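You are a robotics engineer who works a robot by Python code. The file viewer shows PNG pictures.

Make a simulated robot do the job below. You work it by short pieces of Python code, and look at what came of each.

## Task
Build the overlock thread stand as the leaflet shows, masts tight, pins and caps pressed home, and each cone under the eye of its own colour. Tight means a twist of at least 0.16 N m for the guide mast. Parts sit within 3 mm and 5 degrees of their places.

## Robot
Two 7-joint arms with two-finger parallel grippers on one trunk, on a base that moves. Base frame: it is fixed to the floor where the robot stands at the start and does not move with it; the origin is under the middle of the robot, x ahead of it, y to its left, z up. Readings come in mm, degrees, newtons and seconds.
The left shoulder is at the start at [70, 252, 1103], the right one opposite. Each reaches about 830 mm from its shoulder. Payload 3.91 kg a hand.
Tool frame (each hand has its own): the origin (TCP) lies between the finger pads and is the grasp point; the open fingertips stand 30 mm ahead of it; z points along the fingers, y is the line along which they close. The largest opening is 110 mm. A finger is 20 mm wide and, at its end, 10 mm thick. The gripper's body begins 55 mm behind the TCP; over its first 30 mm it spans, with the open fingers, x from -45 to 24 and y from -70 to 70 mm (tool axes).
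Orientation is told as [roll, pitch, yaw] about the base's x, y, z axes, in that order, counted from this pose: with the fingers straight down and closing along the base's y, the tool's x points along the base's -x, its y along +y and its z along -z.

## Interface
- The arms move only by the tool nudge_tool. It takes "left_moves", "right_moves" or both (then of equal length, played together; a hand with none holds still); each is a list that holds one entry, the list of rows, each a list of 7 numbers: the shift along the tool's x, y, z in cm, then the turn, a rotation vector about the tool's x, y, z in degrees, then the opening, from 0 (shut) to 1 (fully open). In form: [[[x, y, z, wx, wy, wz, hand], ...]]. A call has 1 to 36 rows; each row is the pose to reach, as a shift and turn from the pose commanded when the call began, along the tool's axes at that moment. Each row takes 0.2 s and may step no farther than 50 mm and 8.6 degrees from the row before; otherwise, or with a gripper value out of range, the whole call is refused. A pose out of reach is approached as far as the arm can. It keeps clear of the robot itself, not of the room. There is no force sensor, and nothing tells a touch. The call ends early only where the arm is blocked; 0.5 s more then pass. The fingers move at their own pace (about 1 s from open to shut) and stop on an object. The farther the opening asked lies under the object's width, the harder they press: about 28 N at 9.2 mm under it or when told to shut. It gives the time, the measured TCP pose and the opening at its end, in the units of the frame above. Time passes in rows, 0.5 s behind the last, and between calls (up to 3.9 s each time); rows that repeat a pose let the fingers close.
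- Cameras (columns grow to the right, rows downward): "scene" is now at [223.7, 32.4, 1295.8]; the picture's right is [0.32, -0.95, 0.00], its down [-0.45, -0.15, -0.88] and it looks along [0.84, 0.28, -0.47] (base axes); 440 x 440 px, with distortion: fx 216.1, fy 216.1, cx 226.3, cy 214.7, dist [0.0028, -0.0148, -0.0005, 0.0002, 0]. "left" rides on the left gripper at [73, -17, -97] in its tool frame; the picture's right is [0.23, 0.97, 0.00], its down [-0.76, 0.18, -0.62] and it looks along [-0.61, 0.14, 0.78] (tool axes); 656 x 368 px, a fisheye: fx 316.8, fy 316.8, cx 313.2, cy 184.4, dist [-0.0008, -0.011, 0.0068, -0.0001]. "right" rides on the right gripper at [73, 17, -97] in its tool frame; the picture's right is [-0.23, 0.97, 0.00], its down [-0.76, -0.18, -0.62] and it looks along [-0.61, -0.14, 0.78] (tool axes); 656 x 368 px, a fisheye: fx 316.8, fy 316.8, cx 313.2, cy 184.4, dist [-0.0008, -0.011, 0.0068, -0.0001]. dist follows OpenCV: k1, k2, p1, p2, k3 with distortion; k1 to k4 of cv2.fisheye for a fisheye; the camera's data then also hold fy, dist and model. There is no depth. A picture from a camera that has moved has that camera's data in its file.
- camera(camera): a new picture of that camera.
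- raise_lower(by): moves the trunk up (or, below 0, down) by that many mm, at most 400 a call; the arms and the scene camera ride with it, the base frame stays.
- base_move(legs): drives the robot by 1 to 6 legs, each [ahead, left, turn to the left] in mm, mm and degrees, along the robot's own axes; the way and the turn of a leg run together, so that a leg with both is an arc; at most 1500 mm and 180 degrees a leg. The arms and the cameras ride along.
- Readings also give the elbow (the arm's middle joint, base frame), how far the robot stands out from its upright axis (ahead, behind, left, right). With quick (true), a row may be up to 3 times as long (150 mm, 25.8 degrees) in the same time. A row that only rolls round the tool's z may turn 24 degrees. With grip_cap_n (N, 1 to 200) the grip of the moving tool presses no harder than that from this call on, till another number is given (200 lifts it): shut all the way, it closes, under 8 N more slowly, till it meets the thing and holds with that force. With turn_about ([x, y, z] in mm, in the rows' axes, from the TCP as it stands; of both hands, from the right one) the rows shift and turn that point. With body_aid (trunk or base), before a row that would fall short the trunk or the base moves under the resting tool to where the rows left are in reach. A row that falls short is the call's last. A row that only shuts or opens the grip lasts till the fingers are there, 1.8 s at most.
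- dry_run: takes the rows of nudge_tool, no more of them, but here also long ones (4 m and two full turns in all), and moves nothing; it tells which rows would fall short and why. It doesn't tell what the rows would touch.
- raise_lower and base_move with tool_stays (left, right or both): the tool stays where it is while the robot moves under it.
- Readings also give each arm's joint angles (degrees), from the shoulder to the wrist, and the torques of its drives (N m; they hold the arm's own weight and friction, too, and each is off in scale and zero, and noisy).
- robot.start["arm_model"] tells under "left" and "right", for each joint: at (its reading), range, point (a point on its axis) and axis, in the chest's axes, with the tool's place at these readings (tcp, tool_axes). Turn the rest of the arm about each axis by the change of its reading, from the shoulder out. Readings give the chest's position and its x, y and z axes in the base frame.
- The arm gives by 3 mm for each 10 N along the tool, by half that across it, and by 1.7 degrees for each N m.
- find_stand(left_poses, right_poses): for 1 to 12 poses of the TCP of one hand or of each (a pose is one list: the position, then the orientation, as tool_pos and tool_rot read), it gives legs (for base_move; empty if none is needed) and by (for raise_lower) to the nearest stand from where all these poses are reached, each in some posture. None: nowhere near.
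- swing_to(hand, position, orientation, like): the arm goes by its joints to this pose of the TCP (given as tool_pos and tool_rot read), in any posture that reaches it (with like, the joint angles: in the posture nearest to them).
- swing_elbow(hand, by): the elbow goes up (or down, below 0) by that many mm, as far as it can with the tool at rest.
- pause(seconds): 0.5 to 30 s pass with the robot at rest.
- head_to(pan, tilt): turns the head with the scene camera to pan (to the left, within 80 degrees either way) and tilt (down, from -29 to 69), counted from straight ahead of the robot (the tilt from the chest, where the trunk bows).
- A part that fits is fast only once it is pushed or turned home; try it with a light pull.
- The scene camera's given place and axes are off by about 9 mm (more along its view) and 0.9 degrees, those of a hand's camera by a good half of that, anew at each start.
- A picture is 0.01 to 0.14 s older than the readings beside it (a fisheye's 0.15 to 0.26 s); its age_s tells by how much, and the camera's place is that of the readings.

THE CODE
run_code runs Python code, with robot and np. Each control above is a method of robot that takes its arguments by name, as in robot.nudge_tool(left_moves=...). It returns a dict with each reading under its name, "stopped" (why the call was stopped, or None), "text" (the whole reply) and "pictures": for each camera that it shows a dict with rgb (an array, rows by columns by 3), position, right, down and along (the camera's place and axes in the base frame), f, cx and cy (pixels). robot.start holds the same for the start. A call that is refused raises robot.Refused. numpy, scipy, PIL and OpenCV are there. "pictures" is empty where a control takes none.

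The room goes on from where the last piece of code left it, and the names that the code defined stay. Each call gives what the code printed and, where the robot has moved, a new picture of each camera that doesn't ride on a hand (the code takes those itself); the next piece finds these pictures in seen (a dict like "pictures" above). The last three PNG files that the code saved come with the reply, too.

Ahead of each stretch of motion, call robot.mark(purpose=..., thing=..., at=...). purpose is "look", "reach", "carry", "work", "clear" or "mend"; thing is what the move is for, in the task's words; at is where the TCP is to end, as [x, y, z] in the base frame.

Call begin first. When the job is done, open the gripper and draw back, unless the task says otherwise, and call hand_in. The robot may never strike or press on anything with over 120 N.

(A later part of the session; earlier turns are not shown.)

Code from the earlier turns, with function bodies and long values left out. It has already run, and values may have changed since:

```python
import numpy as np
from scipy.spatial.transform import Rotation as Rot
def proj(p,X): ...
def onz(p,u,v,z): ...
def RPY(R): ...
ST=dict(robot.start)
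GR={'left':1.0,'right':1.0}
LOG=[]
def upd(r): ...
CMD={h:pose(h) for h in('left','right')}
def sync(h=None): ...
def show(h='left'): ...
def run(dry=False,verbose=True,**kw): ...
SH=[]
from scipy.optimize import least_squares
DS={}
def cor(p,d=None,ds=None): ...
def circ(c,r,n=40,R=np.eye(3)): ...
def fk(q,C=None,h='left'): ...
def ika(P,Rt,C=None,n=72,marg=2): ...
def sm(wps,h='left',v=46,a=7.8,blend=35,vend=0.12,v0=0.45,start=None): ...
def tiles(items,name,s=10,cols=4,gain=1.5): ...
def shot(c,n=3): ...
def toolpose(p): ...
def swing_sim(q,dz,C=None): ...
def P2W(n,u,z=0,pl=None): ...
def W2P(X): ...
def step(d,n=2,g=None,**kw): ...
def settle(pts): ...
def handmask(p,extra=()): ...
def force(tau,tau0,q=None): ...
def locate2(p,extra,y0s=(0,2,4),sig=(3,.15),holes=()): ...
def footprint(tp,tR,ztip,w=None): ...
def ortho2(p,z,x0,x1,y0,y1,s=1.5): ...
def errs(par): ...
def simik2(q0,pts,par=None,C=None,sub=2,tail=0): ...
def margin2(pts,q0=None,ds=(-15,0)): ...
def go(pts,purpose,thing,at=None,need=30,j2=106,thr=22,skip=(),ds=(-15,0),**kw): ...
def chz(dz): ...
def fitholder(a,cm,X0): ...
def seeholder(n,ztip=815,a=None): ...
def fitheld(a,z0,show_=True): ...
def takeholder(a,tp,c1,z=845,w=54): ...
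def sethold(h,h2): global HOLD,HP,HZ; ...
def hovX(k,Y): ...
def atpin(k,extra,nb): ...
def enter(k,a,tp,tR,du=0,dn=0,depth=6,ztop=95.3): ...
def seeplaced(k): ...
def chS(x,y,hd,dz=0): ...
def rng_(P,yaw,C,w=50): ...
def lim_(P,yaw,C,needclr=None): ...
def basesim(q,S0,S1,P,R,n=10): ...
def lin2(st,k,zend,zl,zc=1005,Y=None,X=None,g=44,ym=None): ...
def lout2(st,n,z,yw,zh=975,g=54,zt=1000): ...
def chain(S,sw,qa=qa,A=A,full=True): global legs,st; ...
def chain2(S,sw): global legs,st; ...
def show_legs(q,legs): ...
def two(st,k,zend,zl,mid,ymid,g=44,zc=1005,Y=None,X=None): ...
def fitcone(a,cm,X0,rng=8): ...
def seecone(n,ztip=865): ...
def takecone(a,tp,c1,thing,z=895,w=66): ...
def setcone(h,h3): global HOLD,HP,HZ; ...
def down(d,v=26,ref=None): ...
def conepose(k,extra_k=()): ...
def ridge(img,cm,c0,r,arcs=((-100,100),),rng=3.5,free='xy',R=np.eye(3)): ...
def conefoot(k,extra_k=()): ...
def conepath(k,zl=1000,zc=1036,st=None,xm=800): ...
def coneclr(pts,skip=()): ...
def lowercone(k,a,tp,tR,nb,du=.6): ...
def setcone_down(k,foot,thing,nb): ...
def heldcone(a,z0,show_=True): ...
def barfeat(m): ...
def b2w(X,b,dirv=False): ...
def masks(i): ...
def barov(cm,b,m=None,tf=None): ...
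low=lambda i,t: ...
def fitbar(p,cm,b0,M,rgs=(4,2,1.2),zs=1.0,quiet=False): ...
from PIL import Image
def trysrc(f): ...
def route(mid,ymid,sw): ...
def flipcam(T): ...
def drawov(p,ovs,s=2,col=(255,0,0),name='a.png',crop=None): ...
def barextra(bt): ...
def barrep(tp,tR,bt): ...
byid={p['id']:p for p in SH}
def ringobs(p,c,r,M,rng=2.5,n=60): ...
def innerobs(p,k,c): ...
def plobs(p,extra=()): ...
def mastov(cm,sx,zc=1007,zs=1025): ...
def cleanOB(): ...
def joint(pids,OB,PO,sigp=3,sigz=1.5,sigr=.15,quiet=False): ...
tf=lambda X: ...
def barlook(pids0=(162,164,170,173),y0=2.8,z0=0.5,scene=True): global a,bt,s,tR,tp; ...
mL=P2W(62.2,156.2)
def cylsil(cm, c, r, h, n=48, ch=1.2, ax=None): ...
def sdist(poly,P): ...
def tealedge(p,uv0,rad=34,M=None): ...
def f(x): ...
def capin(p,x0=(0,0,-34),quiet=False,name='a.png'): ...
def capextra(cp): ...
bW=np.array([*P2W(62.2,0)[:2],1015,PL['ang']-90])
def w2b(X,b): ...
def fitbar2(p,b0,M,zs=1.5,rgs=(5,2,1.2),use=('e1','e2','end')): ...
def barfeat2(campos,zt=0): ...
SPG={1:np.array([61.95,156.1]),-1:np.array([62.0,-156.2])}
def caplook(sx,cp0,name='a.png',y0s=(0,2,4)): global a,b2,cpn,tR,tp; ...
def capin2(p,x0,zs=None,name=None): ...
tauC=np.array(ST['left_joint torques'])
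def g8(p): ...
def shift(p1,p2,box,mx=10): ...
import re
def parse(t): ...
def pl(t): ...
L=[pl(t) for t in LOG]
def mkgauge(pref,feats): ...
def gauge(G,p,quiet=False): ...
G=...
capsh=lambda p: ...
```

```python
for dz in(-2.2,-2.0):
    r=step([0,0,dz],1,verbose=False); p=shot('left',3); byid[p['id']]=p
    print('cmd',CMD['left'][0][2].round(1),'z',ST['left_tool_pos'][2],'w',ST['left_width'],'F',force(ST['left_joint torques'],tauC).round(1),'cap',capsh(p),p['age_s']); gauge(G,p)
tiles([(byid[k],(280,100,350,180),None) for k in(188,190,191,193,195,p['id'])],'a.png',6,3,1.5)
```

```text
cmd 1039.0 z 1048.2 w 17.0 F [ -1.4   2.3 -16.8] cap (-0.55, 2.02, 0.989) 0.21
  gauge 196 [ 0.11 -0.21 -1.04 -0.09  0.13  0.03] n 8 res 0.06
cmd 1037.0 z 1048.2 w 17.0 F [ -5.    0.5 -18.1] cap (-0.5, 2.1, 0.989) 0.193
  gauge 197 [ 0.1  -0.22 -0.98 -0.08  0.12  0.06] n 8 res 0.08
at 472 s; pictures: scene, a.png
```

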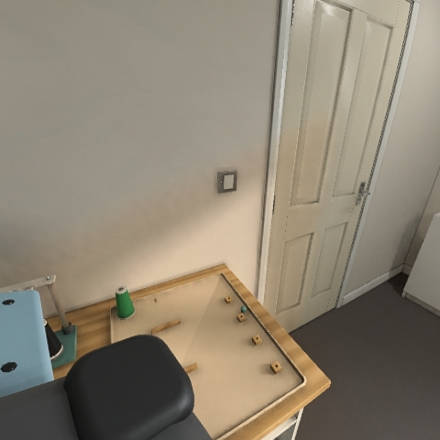

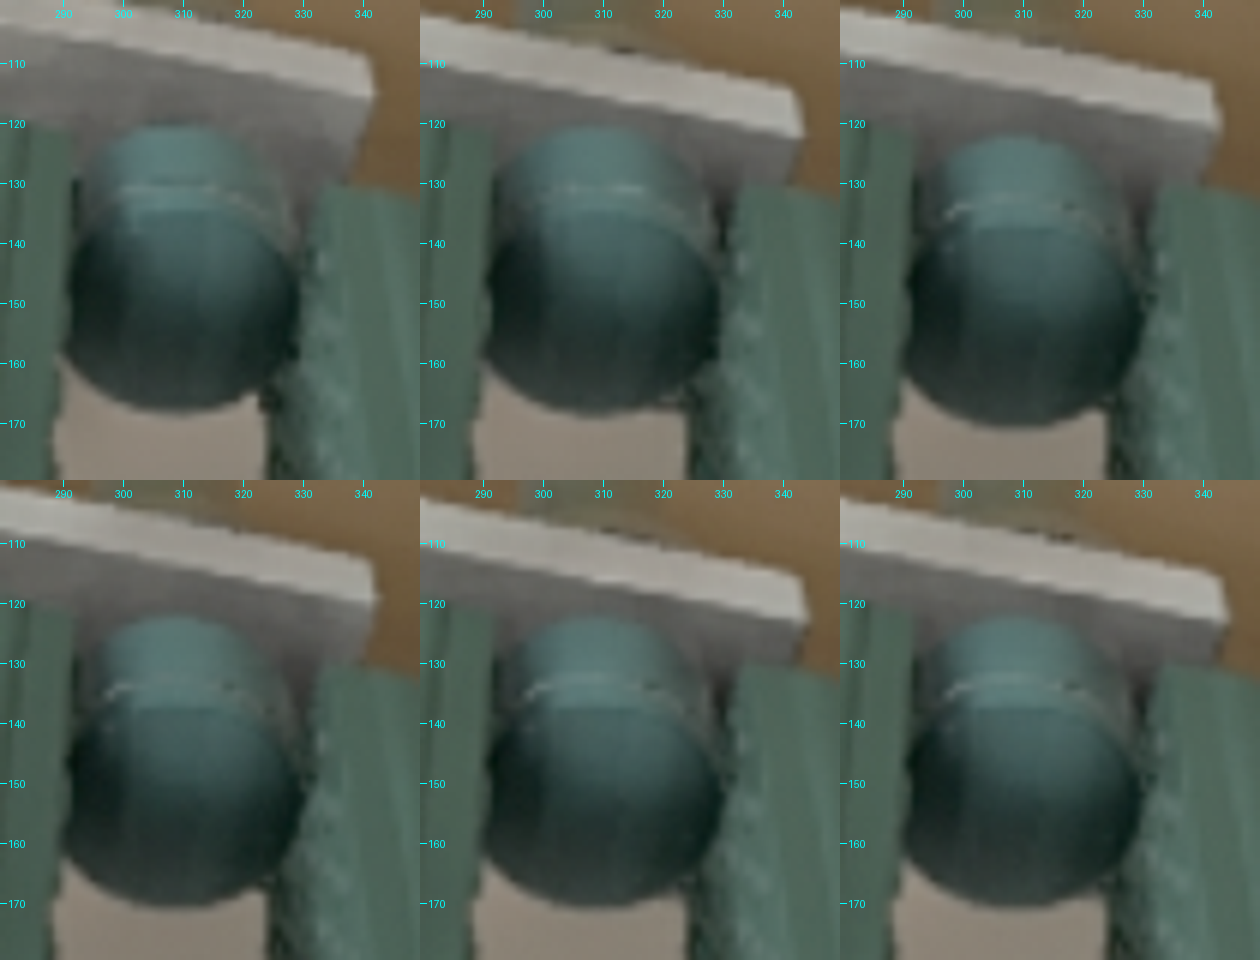

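```python
for dz in(-2.5,-2.0):
    r=step([0,0,dz],1,verbose=False); p=shot('left',3); byid[p['id']]=p
    print('cmd',CMD['left'][0][2].round(1),'z',ST['left_tool_pos'][2],'w',ST['left_width'],'F',force(ST['left_joint torques'],tauC).round(1),'cap',capsh(p),p['age_s']); g_=gauge(G,p)
    if g_[2]<-1.8: break
tiles([(byid[k],(270,95,360,185),None) for k in(197,p['id'])],'a.png',7,3,1.5)
```

```text
cmd 1034.5 z 1047.1 w 17.1 F [ -1.4   2.3 -19.7] cap (-1.18, 4.36, 0.984) 0.21
  gauge 198 [-0.02 -0.29 -2.44  0.   -0.01  0.09] n 8 res 0.09
at 473 s; pictures: scene, a.png
```

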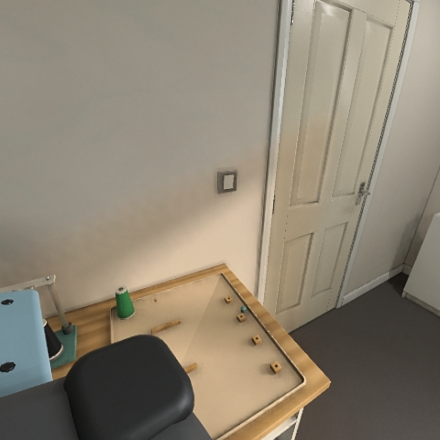

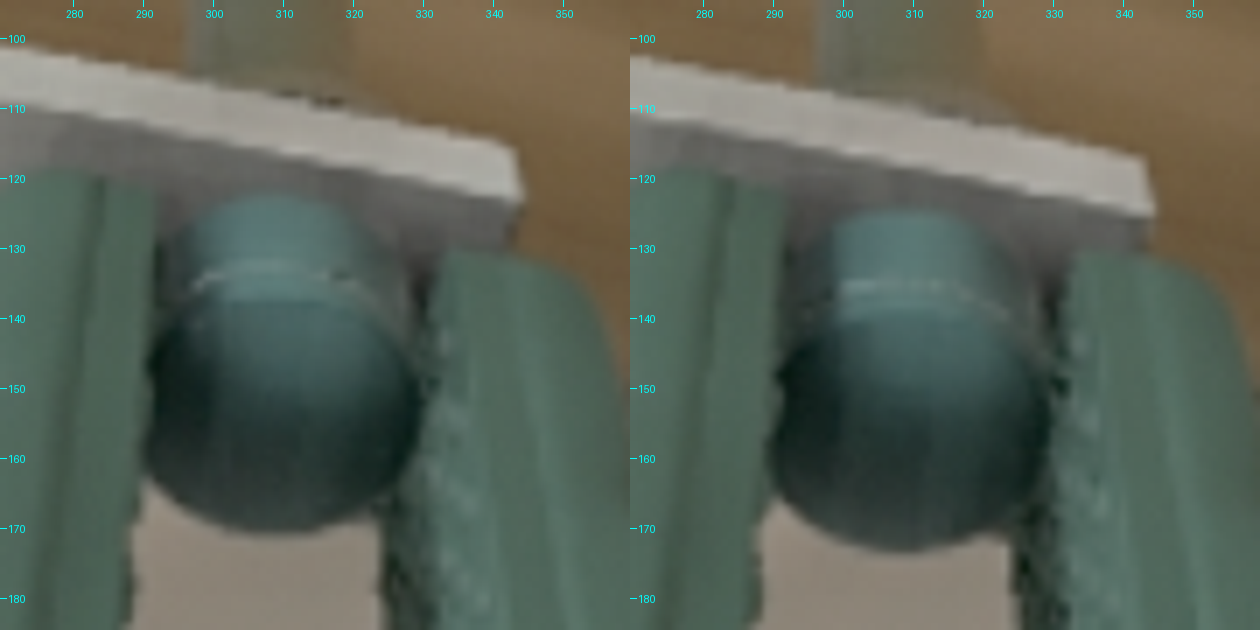

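```python
c,R=CMD['left']; g=GR['left']
pts=[(np.r_[c[:2],zz],R,g) for zz in(1040.5,1043.8,1044.9,1044.9)]
r=run(left=pts,verbose=False); p=shot('left',3); byid[p['id']]=p
print('cmd',CMD['left'][0][2].round(1),'z',ST['left_tool_pos'][2],'w',ST['left_width'],'F',force(ST['left_joint torques'],tauC).round(1),'cap',capsh(p),p['age_s']); g_=gauge(G,p)
```

```text
cmd 1044.9 z 1047.1 w 17.0 F [-1.6  0.   2.6] cap (-0.41, 6.0, 0.982) 0.211
  gauge 199 [-0.13 -0.34 -3.32 -0.01  0.26 -0.03] n 8 res 0.08
at 474 s; pictures: scene
```

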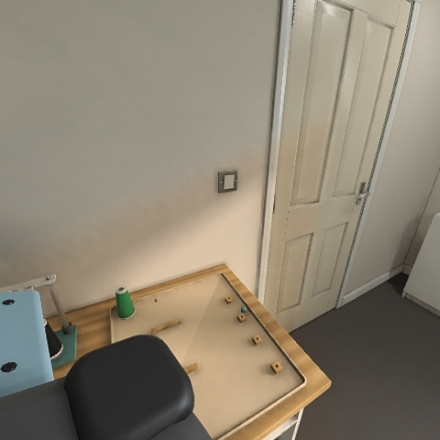

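```python
capsh=lambda p: shift(byid[190],p,(296,158,322,174),12)
print(capsh(p))
r=upd(robot.pause(seconds=0.5)); p=shot('left',3); byid[p['id']]=p
print('cmd',CMD['left'][0][2].round(1),'z',ST['left_tool_pos'][2],'w',ST['left_width'],'F',force(ST['left_joint torques'],tauC).round(1),'cap',capsh(p),p['age_s']); g_=gauge(G,p)
print(ST['left_joint torques'],tauC)
tiles([(byid[k],(270,95,360,185),None) for k in(198,199,p['id'])],'a.png',5,3,1.5)
```

```text
(-0.41, 5.59, 0.982)
cmd 1044.9 z 1047.1 w 17.0 F [-1.7  0.6  2.8] cap (-0.44, 5.58, 0.981) 0.188
  gauge 200 [-0.12 -0.28 -3.31  0.01  0.37 -0.06] n 8 res 0.07
[-12.14, 8.49, 3.91, -5.62, -0.39, -0.08, 0.01] [-10.99   6.86   3.93  -5.27  -0.16   0.11   0.02]
at 474 s; pictures: scene, a.png
```

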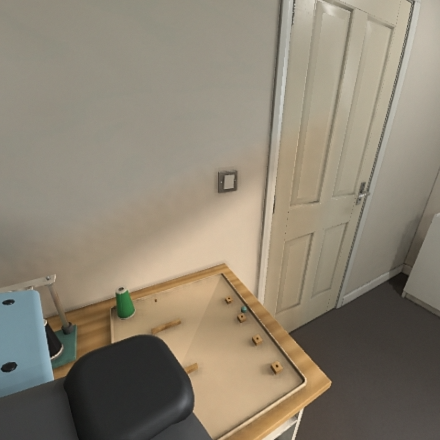

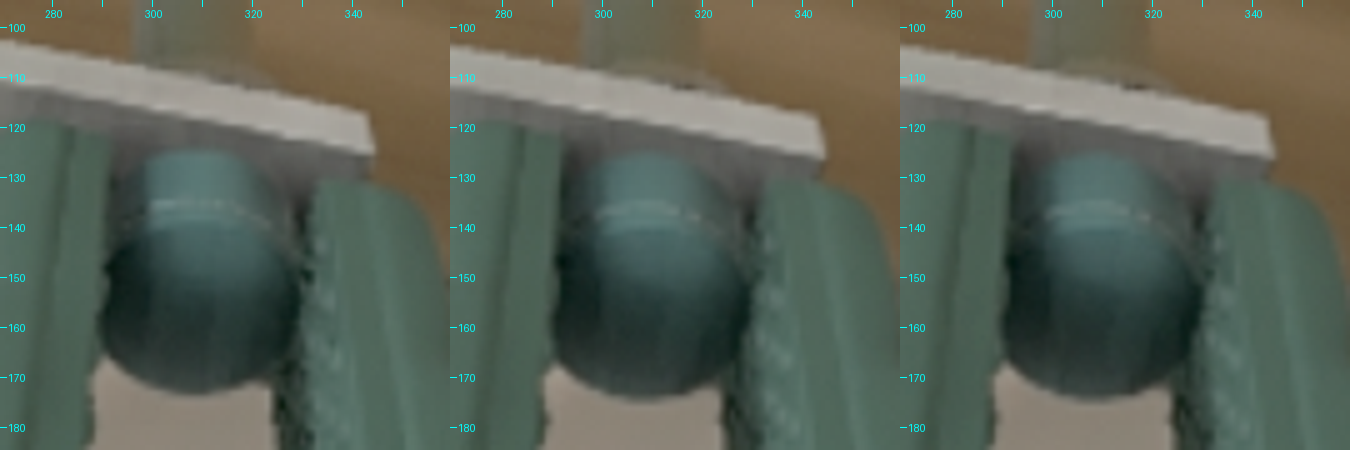

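```python
robot.mark(purpose='work',thing='first green cap',at=[866,902,1060])
c,R=CMD['left']
pts=[(c,R,27/110)]+settle(sm([(np.r_[c[:2],1068.],None,27,14)],start=(c,R)))
pts=[(p_,R_,27/110) for p_,R_,g_ in pts]
r=run(left=pts); p=shot('left',5); byid[p['id']]=p
drawov(p,[],2,name='b.png')
tp,tR=locate2(p,[(b2w(np.array([[x,y,zz] for x in(x0,x0+42.5) for y in(-13,19) for zz in(15,-7)],float),bW)-toolpose(p)[0])@toolpose(p)[1] for x0 in(-170,-127.5,-85,-42.5)])
b2,E2=fitbar2(p,bW,handmask(p,[(np.vstack([circ([*mL[:2],zz],10) for zz in(1015,1031)])-tp)@tR]),zs=.7,rgs=(2.5,1.5,1.2)); print(W2P(b2w(np.array([-156.,0,0]),b2)),tp)
cm=cor(p); hc=b2w(np.array([-156.,0.6,0]),b2)
S=cylsil(cm,hc,8.65,13.54)
tiles([(p,(270,80,350,170),None),(p,(270,80,350,170),[np.vstack([S,S[:1]])]+barov(cm,b2)[6:])],'a.png',8,2,1.3)
```

```text
left t 475.9 pos [ 866.6  900.5 1072.3] rot [ 0.3 -0.3  5.4] w 27.0 | meas-cmd [ 1.31 -0.17  4.3 ] [ 0.33 -0.27 -0.1 ] | stopped None
   q [84.1, 134.1, -104.0, 44.1, 123.7, -81.2, -16.3] elbow [589.2, 759.3, 1291.9] tau [-11.36, 7.56, 4.08, -4.62, -0.06, 0.14, 0.05]
  locate2 201 n 97 [-1.21  2.59 -1.33  0.02  0.02  0.09]
  bar [ 880.28  747.26 1015.88  -84.39] {'e1': 61, 'e2': 54, 'end': 9} med 0.18
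[ 61.11 155.9  199.2 ] [ 865.66  903.16 1070.87]
at 476 s; pictures: scene, b.png, a.png
```

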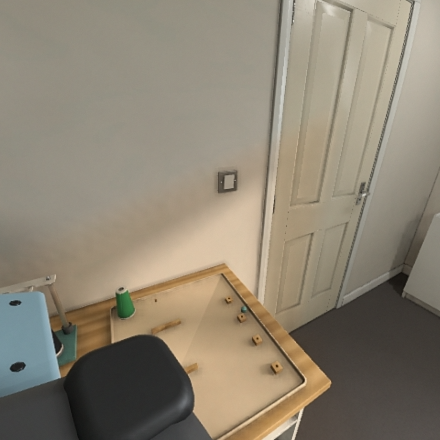

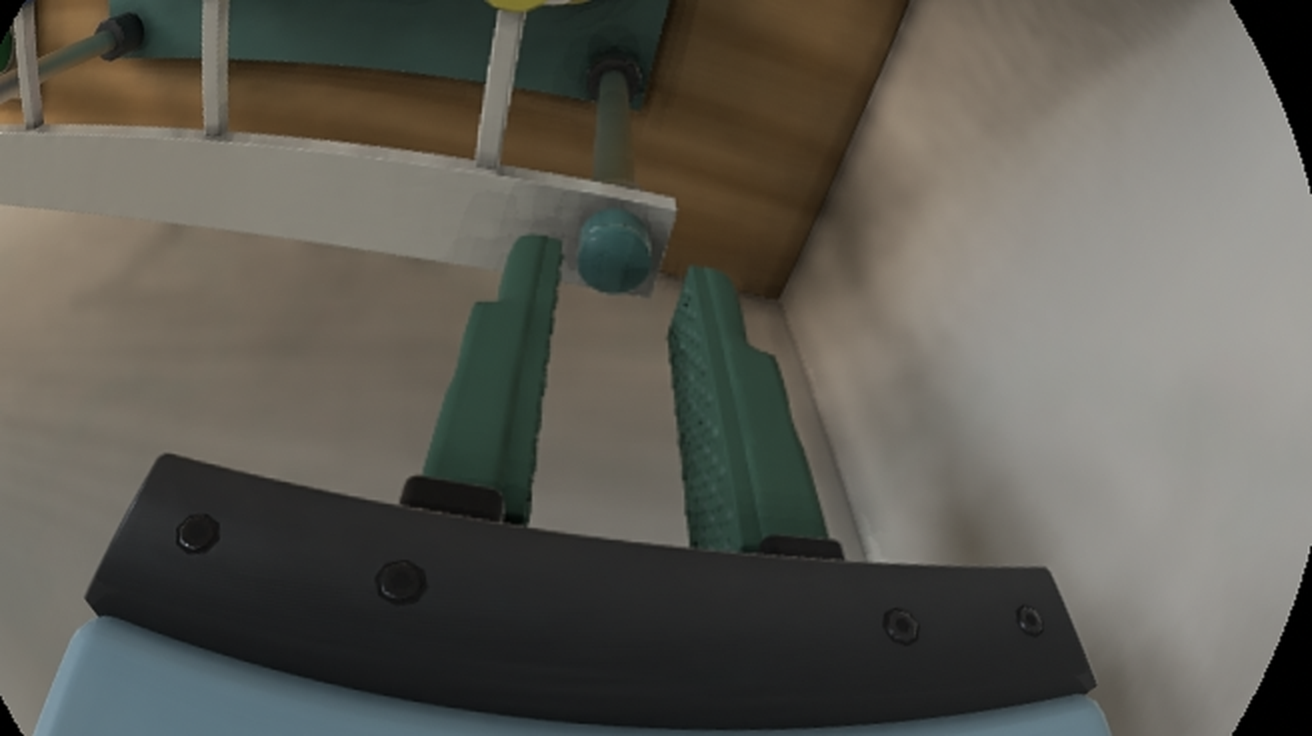

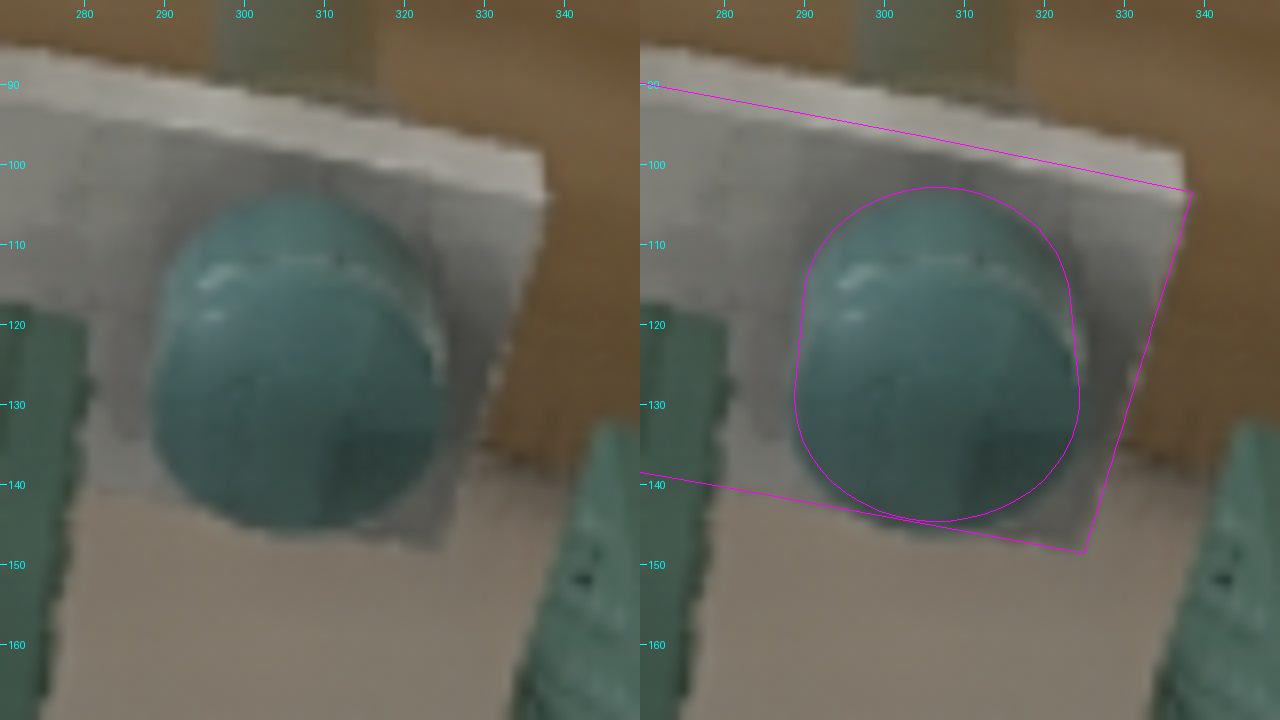

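```python
P201=p
G2=mkgauge(P201,[((390,149,18,18),800.5),((322,50,12,11),812),((307,37,15,14),826),((333,103,10,8),1012),((244,83,13,10),1012),((108,67,13,10),1012),((60,18,13,12),826),((18,63,12,9),1012)])
c,R=CMD['left']; tauC=np.array([-11.1,7.2,3.8,-5.2,-.2,.12,.04])
pts=[(c+[0,.2,-2],R,12/110),(c+[0,.4,-4],R,0.),(c+[0,.5,-6],R,0.),(c+[0,.5,-10],R,0.),(c+[0,.5,-13],R,0.),(c+[0,.5,-13.5],R,0.)]
def rep(G):
    p=shot('left',3); byid[p['id']]=p
    print('cmd',CMD['left'][0][2].round(1),'z',ST['left_tool_pos'][2],'w',ST['left_width'],'F',force(ST['left_joint torques'],tauC).round(1)); return p,gauge(G,p)
r=run(left=pts,verbose=False); p1,g1=rep(G2)
drawov(p1,[],2,name='a.png')
```

```text
cmd 1054.5 z 1063.1 w 0.0 F [ -2.4  -1.3 -12.3]
  gauge 202 [ 0.57  1.12 -8.3   0.04 -0.09 -0.01] n 7 res 0.11
at 477 s; pictures: scene, a.png
```

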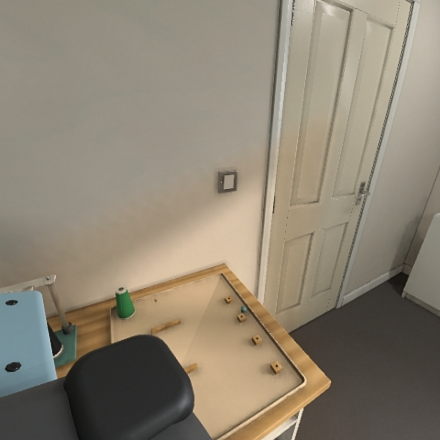

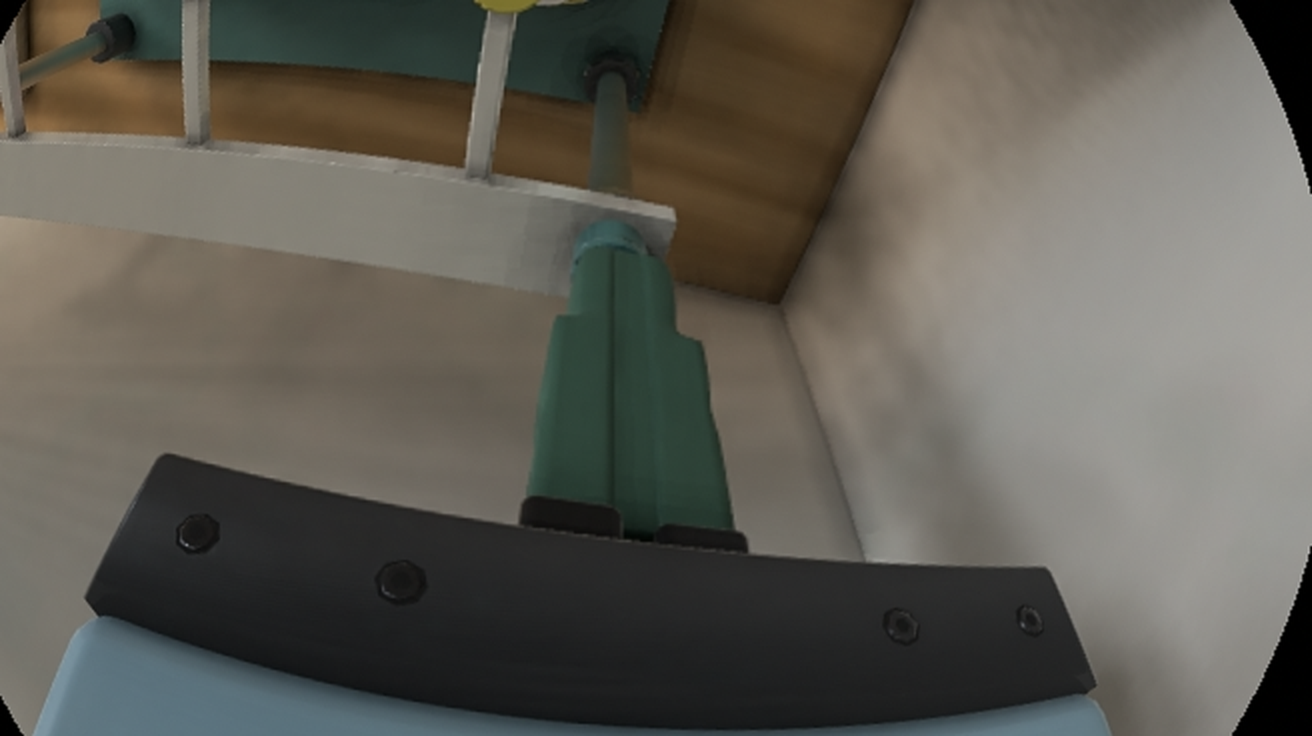

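```python
G3=mkgauge(p1,[((390,151,18,18),800.5),((322,51,12,11),812),((305,38,15,14),826),((333,108,9,7),1012),((240,89,13,10),1012),((98,70,13,10),1012),((55,19,13,12),826),((245,5,14,5),1014)])
rim=lambda p: shift(p1,p,(294,106,316,119),6)
for dz in(-6.5,-6.0):
    r=step([0,0,dz],2,verbose=False); p,g_=rep(G3); print('   rim',rim(p),r['stopped'])
    if r['stopped']: break
tiles([(x,(270,90,350,150),None) for x in(p1,p)],'a.png',8,2,1.4)
```

```text
cmd 1048.0 z 1063.1 w 0.0 F [ -5.7  -1.9 -24.4]
  gauge 203 [-0.05 -0.13 -0.03  0.16 -0.36  0.07] n 8 res 0.04
   rim (-0.01, 0.24, 0.949) None
cmd 1042.0 z 1061.5 w 0.0 F [ -6.3  -1.4 -37.3]
  gauge 204 [-0.18 -0.1  -0.07  0.29 -0.8   0.24] n 8 res 0.08
   rim (-0.03, 0.27, 0.899) None
at 479 s; pictures: scene, a.png
```

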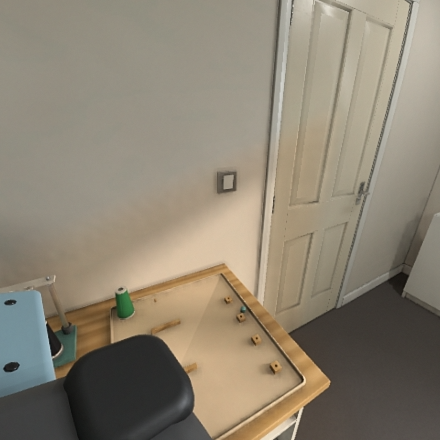

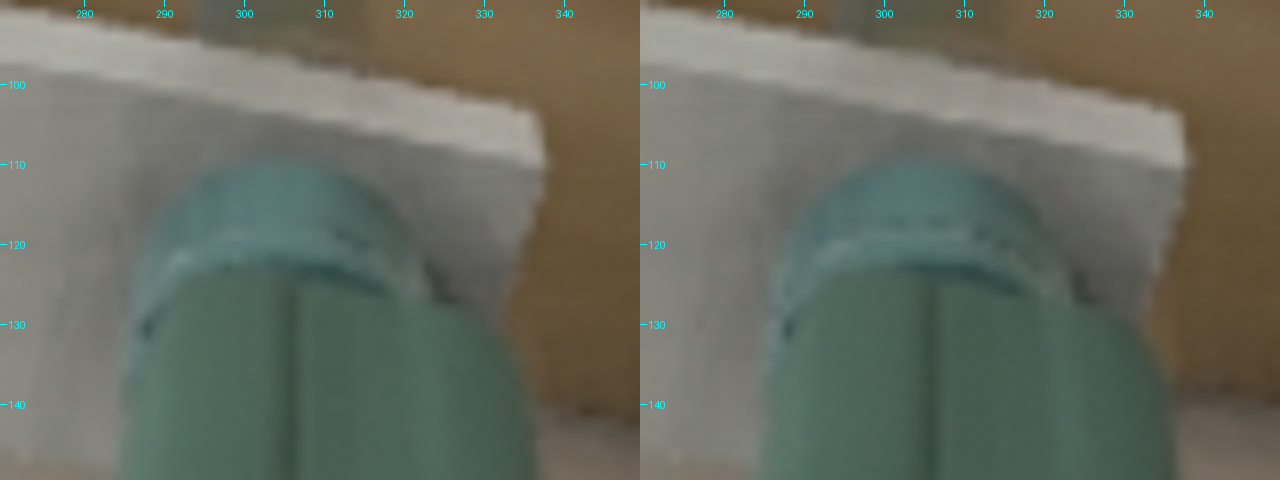

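```python
robot.mark(purpose='clear',thing='first green cap',at=[866,902,1078])
c,R=CMD['left']
pts=[(np.r_[c[:2],zz],R,w_/110) for zz,w_ in((1051,0),(1061,0),(1068,14),(1072,28),(1073,32),(1073,32))]
r=run(left=pts); p=shot('left',5); byid[p['id']]=p
def capfree(p,sx,name='a.png'):
    t0,R0=toolpose(p); m_=P2W(*SPG[sx])
    tp,tR=locate2(p,[(b2w(np.array([[x,y,zz] for x in(x0,x0+42.5) for y in(-13,19) for zz in(15,-7)],float),bW)-t0)@R0 for x0 in np.arange(-170,170,42.5) if abs(x0+21+sx*156)<190])
    b2,E2=fitbar2(p,bW,handmask(p,[(np.vstack([circ([*m_[:2],zz],10) for zz in(1015,1031)])-tp)@tR]),zs=.7,rgs=(2.5,1.5,1.2)); print('  hole',W2P(b2w(np.array([-156.*sx,0,0]),b2)).round(2),'tcp',tp.round(1))
    cm=cor(p); hc=b2w(np.array([-156.*sx,0.6,0]),b2); S=cylsil(cm,hc,8.65,13.54); m=S.mean(0).astype(int); box=(m[0]-38,m[1]-42,m[0]+38,m[1]+42)
    tiles([(p,box,None),(p,box,[np.vstack([S,S[:1]])]+barov(cm,b2)[6:])],name,8,2,1.3); return b2
b2=capfree(p,1)
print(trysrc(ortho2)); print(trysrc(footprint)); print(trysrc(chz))
```

```text
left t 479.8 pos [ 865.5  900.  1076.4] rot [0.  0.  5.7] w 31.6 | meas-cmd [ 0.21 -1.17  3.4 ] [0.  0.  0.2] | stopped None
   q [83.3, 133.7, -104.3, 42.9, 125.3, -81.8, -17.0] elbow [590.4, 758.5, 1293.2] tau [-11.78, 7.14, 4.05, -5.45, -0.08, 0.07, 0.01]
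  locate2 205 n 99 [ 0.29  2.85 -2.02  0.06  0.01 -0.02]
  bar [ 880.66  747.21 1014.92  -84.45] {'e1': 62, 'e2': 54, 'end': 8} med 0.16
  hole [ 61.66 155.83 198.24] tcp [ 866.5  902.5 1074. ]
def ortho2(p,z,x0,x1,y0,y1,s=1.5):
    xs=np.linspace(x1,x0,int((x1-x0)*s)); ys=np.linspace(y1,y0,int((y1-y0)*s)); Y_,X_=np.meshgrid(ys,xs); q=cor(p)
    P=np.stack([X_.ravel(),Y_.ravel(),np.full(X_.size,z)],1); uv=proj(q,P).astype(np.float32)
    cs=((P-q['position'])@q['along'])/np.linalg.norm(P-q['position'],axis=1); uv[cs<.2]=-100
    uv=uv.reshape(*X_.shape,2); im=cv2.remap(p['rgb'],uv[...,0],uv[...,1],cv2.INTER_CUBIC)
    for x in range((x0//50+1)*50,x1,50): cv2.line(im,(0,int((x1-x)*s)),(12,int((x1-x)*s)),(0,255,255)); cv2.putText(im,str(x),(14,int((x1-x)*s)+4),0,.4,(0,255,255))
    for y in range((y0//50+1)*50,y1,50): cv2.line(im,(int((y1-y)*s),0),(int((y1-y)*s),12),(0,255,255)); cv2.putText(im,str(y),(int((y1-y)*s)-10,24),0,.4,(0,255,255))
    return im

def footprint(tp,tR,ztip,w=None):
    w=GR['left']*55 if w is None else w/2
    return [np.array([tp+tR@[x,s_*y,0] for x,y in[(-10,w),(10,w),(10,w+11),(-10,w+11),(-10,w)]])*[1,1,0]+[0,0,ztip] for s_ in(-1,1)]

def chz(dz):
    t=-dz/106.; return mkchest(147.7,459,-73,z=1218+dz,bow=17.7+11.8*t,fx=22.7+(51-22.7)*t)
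at 480 s; pictures: scene, a.png
```

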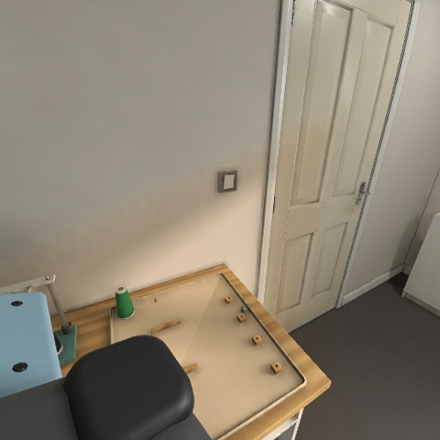

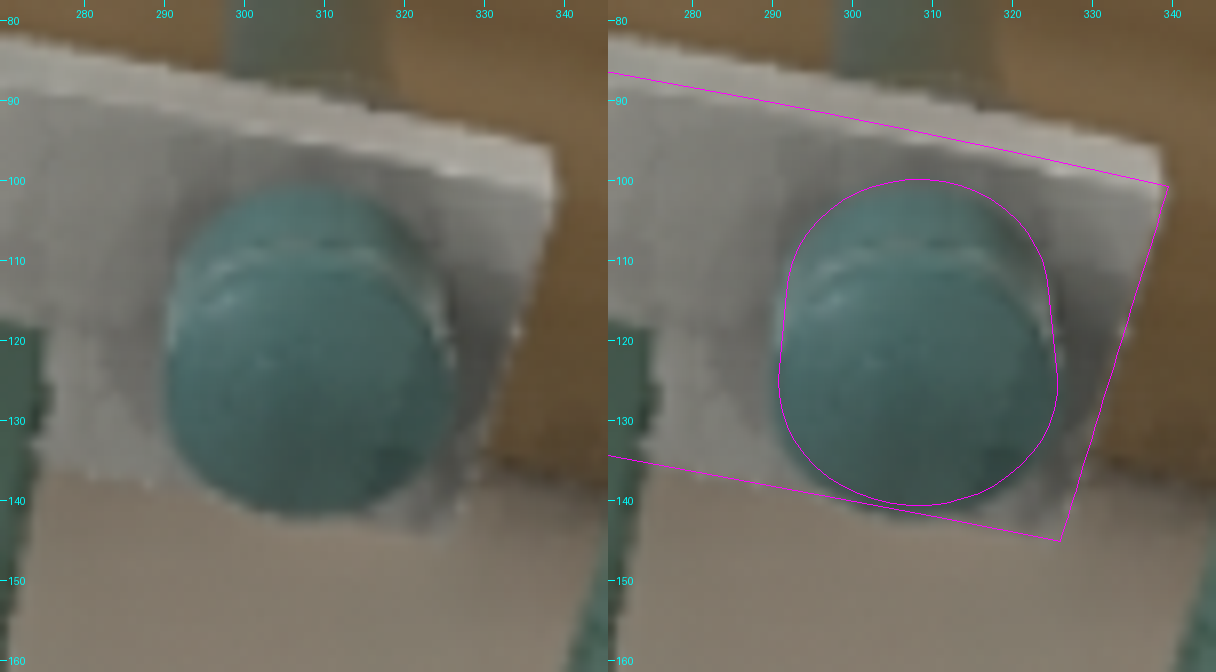

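```python
for x in SH: byid[x['id']]=x
it=[]; obs=[]
for pid in(158,160,161,165,168):
    p=byid[pid]; uv=np.ravel(proj(cor(p),np.array([[752.5,51,811.]]))); print(pid,uv)
    if not(20<uv[0]<630 and 20<uv[1]<270): continue
    box=(int(uv[0])-45,int(uv[1])-45,int(uv[0])+45,int(uv[1])+45)
    P=tealedge(p,uv,rad=26); s_=least_squares(lambda x:sdist(cylsil(cor(p),np.array([x[0],x[1],804.5]),8.65,13.54),P),[752.5,51],loss='cauchy',f_scale=.4,diff_step=1e-4); print('  cap2',s_.x.round(1),len(P),np.median(np.abs(s_.fun)).round(2))
    S=cylsil(cor(p),np.r_[s_.x,804.5],8.65,13.54); it.append((p,box,[np.vstack([S,S[:1]])]))
tiles(it,'a.png',5,3,1.2)
ims=[ortho2(byid[pid],814.5,690,810,10,120,4) for pid in(160,161,168)]
Image.fromarray(np.clip(np.hstack(ims),0,255).astype(np.uint8)).save('b.png')
```

```text
158 [421.74 -68.31]
160 [ 291.5  -129.73]
161 [ 296.37 -113.93]
165 [ 98.34 206.3 ]
  cap2 [751.7  54.6] 60 0.35
168 [169.09  87.62]
  cap2 [752.   52.3] 60 0.24
at 480 s; pictures: a.png, b.png
```

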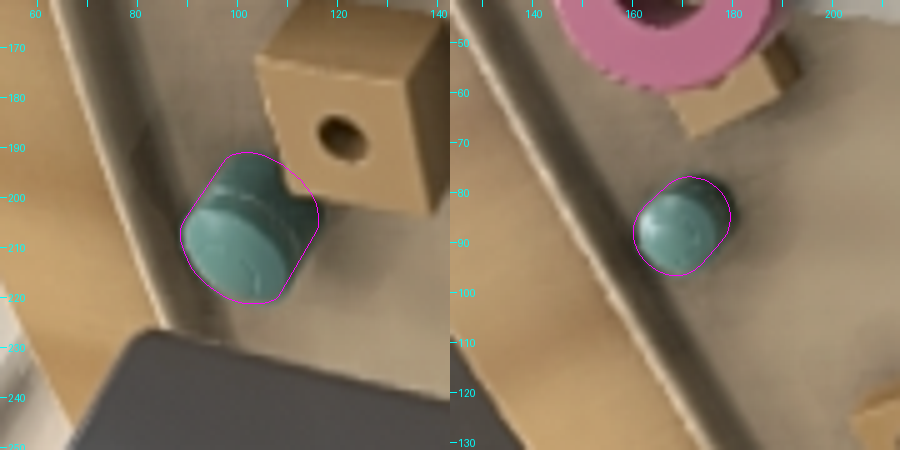

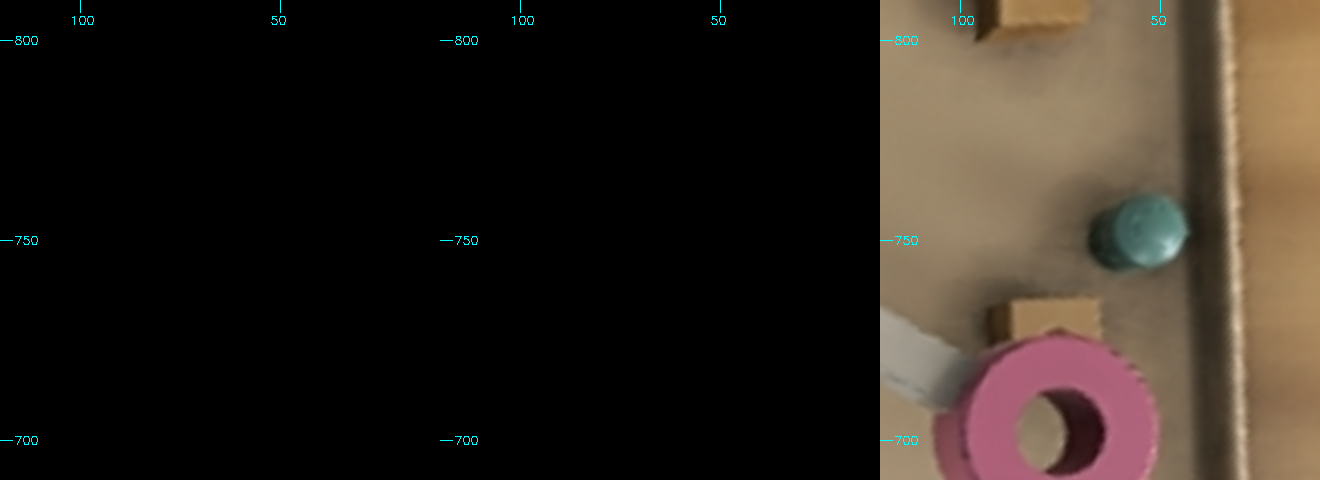

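```python
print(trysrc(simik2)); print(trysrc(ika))
q0=np.array(ST['left_joint angles']); c,R=CMD['left']
c2=np.array([752.,52.5,838.5])
A=sm([(c+[0,-40,14],None,30),(np.array([850,480,1090.]),5,30),(np.array([800,250,1010.]),-45,30),(np.r_[c2[:2],915],-86,28),(np.r_[c2[:2],868],-86,28)],blend=60)
Dn=sm([(c2,None,None)],start=A[-1][:2],v=8)
q=show_legs(q0,[('out',A),('down',Dn)]); print(np.linalg.norm(fk(q)[0]-c2))
print(margin2(A))
r=run(left=A+Dn,dry=True)
```

```text
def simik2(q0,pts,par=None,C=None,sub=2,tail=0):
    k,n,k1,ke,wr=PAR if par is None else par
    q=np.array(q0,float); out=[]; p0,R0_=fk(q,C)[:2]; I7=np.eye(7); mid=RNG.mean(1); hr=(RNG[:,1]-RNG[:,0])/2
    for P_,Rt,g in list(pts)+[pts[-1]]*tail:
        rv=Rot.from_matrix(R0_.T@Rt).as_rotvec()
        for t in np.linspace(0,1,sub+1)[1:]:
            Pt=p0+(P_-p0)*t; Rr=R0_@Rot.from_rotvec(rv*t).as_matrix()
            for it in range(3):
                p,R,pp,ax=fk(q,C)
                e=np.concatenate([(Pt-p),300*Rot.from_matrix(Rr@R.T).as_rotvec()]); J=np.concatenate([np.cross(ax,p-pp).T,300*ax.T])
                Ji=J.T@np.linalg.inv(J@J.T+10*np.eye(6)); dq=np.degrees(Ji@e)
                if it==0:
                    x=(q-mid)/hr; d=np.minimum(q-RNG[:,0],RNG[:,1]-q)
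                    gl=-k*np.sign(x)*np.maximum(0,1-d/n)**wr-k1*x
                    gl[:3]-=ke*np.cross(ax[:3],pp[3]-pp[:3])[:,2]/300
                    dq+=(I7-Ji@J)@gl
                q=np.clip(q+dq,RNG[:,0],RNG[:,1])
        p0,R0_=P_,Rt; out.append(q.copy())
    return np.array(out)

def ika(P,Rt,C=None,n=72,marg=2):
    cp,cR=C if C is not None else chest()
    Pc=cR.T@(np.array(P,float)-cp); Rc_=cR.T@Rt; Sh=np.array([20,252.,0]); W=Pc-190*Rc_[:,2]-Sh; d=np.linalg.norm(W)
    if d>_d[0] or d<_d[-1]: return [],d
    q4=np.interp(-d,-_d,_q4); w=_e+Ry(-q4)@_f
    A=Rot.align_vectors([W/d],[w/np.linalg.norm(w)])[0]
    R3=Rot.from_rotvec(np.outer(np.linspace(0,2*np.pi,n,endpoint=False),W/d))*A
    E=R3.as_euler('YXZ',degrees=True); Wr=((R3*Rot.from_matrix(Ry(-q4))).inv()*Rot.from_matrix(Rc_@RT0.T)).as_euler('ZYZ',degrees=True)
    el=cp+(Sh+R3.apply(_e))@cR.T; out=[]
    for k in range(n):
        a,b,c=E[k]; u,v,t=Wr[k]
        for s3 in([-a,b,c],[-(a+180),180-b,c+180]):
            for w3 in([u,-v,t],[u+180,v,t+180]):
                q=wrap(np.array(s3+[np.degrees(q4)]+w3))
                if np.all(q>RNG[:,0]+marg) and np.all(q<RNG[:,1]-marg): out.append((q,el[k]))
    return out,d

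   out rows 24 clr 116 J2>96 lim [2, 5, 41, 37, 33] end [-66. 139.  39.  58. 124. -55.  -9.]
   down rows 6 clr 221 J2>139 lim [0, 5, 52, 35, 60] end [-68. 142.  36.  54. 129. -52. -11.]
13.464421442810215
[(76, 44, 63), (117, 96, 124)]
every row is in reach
at 480 s; pictures: scene
```

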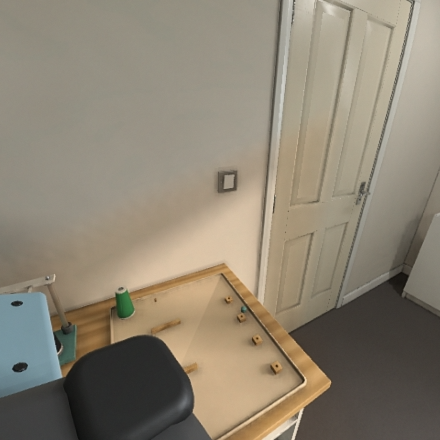

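```python
def tryA(W,q=q0,blend=60):
    A=sm(W,blend=blend); o=[]
    for d in(-15,0):
        Q=simik2(swing_sim(q,d) if d else q,A); k=Q[:,1].argmin(); o.append((round(Q[k,1]),A[k][0].round().tolist(),Q[-1].round().tolist()))
    print(len(A),o); return A
top=np.r_[c2[:2],913]
for nm,W in dict(
 a=[(c+[0,-40,12],None,30),(np.array([850,480,1085.]),5,30),(np.array([790,260,980.]),5,30),(top,-86,28)],
 b=[(c+[0,-40,12],None,30),(np.array([830,520,1080.]),15,30),(np.array([770,280,970.]),15,30),(top,-86,28)],
 c=[(c+[0,-40,12],None,30),(np.array([810,560,1075.]),5,30),(np.array([760,330,965.]),5,30),(np.array([752,200,925.]),-20,30),(top,-86,28)],
 d=[(c+[0,-40,12],None,30),(np.array([810,560,1075.]),25,30),(np.array([760,330,965.]),25,30),(top,-86,28)],
 ).items():
    print(nm,end=' '); tryA(W)
print(q0, swing_sim(q0,40).round(), swing_sim(q0,80).round())
```

```text
a 28 [(47, [752.0, 52.0, 913.0], [78.0, 47.0, -55.0, 63.0, 67.0, -91.0, -4.0]), (105, [788.0, 245.0, 976.0], [-60.0, 137.0, 40.0, 63.0, 121.0, -60.0, -6.0])]
b 29 [(47, [752.0, 52.0, 913.0], [78.0, 47.0, -56.0, 63.0, 67.0, -91.0, -4.0]), (108, [769.0, 257.0, 965.0], [-60.0, 137.0, 40.0, 63.0, 121.0, -60.0, -6.0])]
c 27 [(48, [752.0, 52.0, 913.0], [80.0, 48.0, -59.0, 63.0, 69.0, -90.0, -3.0]), (45, [752.0, 52.0, 913.0], [75.0, 45.0, -47.0, 63.0, 62.0, -94.0, -5.0])]
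d 29 [(47, [752.0, 52.0, 913.0], [78.0, 47.0, -55.0, 63.0, 67.0, -91.0, -4.0]), (111, [758.0, 257.0, 951.0], [-60.0, 137.0, 39.0, 63.0, 121.0, -59.0, -6.0])]
[  83.3  133.7 -104.3   42.9  125.3  -81.8  -17. ] [  65.  128. -127.   43.  164.  -73.  -29.] [  65.  128. -127.   43.  164.  -73.  -29.]
at 480 s; pictures: none, as the robot has not moved
```

```python
W=[(c+[0,-40,12],None,30),(np.array([830,520,1080.]),15,30),(np.array([780,280,980.]),5,30),(top,-86,28)]
for sw in(15,25):
    q1=swing_sim(q0,sw); print(sw,q1.round(),end=' '); tryA(W,q1)
for mid in([835,560,1085],[820,470,1050],[800,400,1020]):
    A1=sm([(c+[0,-40,12],None,30),(np.array([845,600,1088.]),5,30),(np.array(mid,float),5,30)],blend=60); print(mid,margin2(A1))
    Q=simik2(q0,A1); q1=swing_sim(Q[-1],70); print('  ',Q[-1].round(),q1.round())
    A2=sm([(np.array([780,230,975.]),-40,30),(top,-86,28)],start=A1[-1][:2],blend=60); print('  ',margin2(A2,q1),simik2(q1,A2)[-1].round())
```

```text
15 [  77.  132. -111.   43.  137.  -78.  -20.] 28 [(105, [778.0, 257.0, 974.0], [-60.0, 137.0, 40.0, 63.0, 121.0, -60.0, -6.0]), (121, [774.0, 234.0, 967.0], [-59.0, 138.0, 37.0, 63.0, 123.0, -58.0, -7.0])]
25 [  72.  131. -118.   43.  148.  -76.  -23.] 28 [(120, [774.0, 234.0, 967.0], [-59.0, 138.0, 37.0, 63.0, 123.0, -59.0, -7.0]), (125, [772.0, 215.0, 961.0], [-58.0, 138.0, 36.0, 63.0, 124.0, -58.0, -7.0])]
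[835, 560, 1085] [(160, 136, 115), (173, 136, 126)]
   [ 54. 139. -74. 103. 126. -62.  39.] [ 22. 146. -78. 103. 164. -45.  10.]
   [(213, 125, 127), (224, 131, 131)] [-56. 141.  30.  63. 131. -55. -10.]
[820, 470, 1050] [(160, 127, 111), (173, 132, 121)]
   [ 47. 132. -64. 109. 121. -57.  55.] [ 14. 144. -63. 109. 160. -38.  25.]
   [(214, 125, 128), (224, 131, 131)] [-56. 141.  29.  63. 131. -55. -10.]
[800, 400, 1020] [(160, 118, 105), (173, 124, 115)]
   [ 38. 124. -53. 111. 115. -55.  69.] [ 10. 139. -50. 111. 147. -36.  46.]
   [(207, 122, 126), (218, 127, 129)] [-57. 140.  32.  63. 129. -56.  -9.]
at 480 s; pictures: none, as the robot has not moved
```

```python
robot.mark(purpose='reach',thing='second green cap',at=[752,52.5,838.5])
r=upd(robot.swing_elbow(hand='left',by=25)); show()
c,R=CMD['left']
top=np.array([751.7,51.8,913.])
W=[(c+[-2,-40,14],None,30),(np.array([830,520,1082.]),15,30),(np.array([780,280,985.]),5,30),(top,-86,28)]
A=settle(sm(W,blend=60))
ok=go(A,'reach','second green cap',at=[752,52.5,838.5],skip=('barA',),thr=25)
if ok:
    a=shot('left',3); byid[a['id']]=a; drawov(a,[],2,name='a.png')
```

```text
left t 480.7 pos [ 865.5  900.  1076.4] rot [ 0.1 -0.1  5.6] w 31.6 | meas-cmd [ 0.21 -1.17  3.4 ] [ 0.11 -0.09  0.1 ] | stopped None
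   q [73.8, 131.4, -115.4, 43.0, 143.9, -76.5, -22.1] elbow [605.8, 741.8, 1314.3] tau [-10.32, 10.51, 2.74, -6.84, -0.06, 0.11, 0.0]
  margins [(180, 118, 123), (190, 124, 124)]
rows 28 err 0.0 q [-55. 144.  23.  62. 138. -53. -13.] elbow [ 657.  294. 1270.] {'leaf_arm': (190, 0), 'mastL': (24, 0)}
left t 486.4 pos [753.6  49.7 914.3] rot [  0.    0.2 -86.3] w 28.7 | meas-cmd [ 1.9 -2.1  1.3] [ 0.2   0.01 -0.3 ] | stopped None
   q [-59.4, 138.4, 37.3, 61.5, 123.7, -58.9, -7.8] elbow [673.4, 312.3, 1250.0] tau [18.02, 1.88, 4.3, -4.29, -0.13, 0.17, 0.08]
at 486 s; pictures: scene, a.png
```

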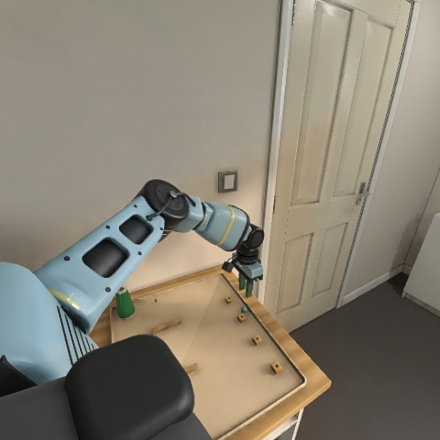

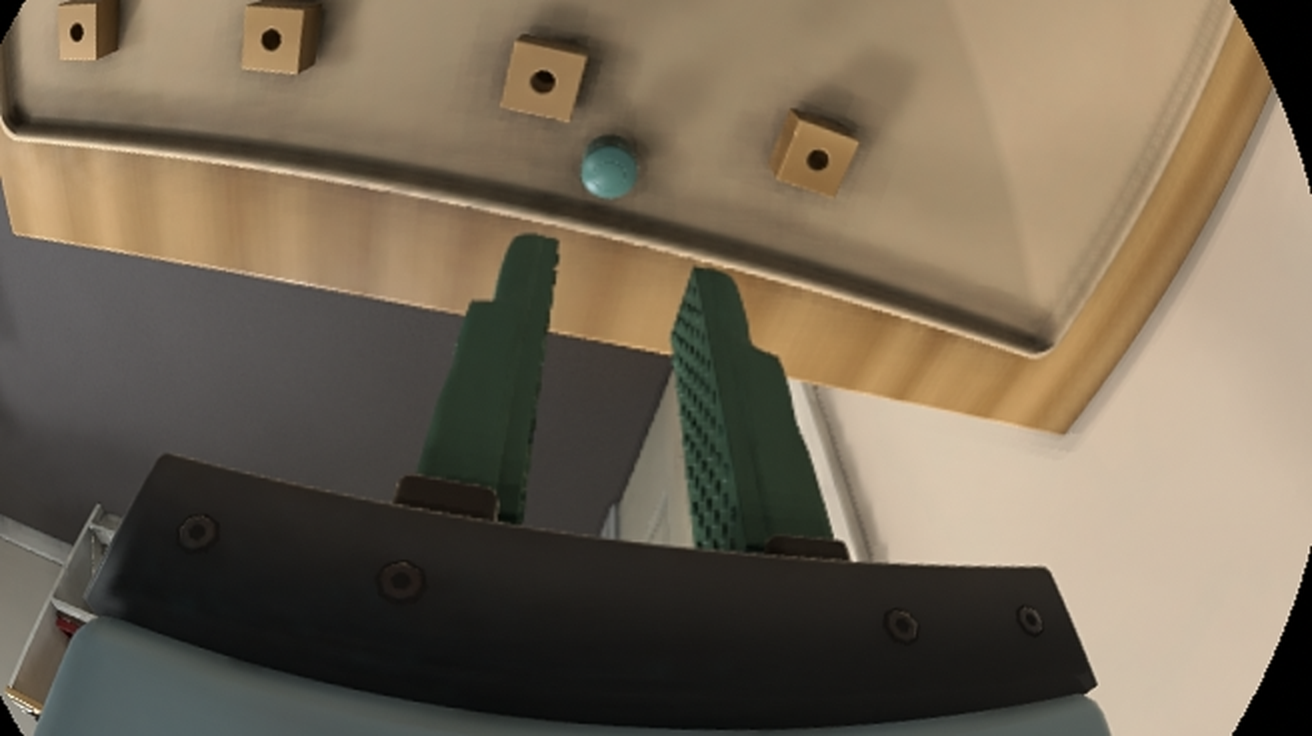

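```python
r=upd(robot.raise_lower(by=-50)); R_=CMD['left'][1]; sync(); CMD['left']=(CMD['left'][0],R_); show()
a=shot('left',5); byid[a['id']]=a; cm=cor(a); tp,tR=toolpose(a)
def capfloor(p,c0):
    uv=np.ravel(proj(cor(p),np.array([[c0[0],c0[1],812.]]))); P=tealedge(p,uv,rad=30,M=handmask(p))
    s_=least_squares(lambda x:sdist(cylsil(cor(p),np.array([x[0],x[1],804.5]),8.65,13.54),P),c0,loss='cauchy',f_scale=.4,diff_step=1e-4); print('  cap',s_.x.round(1),len(P),np.median(np.abs(s_.fun)).round(2)); return s_.x
cc=capfloor(a,[752,52.]); print(tp,RPY(tR),CMD['left'][0])
S=cylsil(cm,np.r_[cc,804.5],8.65,13.54)
fp=[proj(cm,x) for zt in(808.5,816.5) for x in footprint(np.r_[cc,838.5],tR,zt,w=26)]
tiles([(a,(235,50,385,170),fp[:2]+[np.vstack([S,S[:1]])])],'a.png',7,1,1.2)
im=ortho2(a,815,715,790,20,100,8); Image.fromarray(np.clip(im,0,255).astype(np.uint8)).save('b.png')
```

```text
left t 487.6 pos [754.   51.8 864.8] rot [  0.1   0.1 -86.2] w 28.7 | meas-cmd [0. 0. 0.] [ 0.11 -0.09 -0.2 ] | stopped None
   q [-50.0, 132.3, 41.9, 69.9, 114.9, -60.5, -2.1] elbow [700.1, 317.9, 1195.3] tau [16.82, 3.31, 5.59, -4.4, 0.01, 0.2, -0.01]
  cap [751.3  54.1] 60 0.27
[753.7   52.19 864.54] [  0.1    0.19 -86.23] [754.   51.8 864.8]
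at 488 s; pictures: scene, a.png, b.png
```

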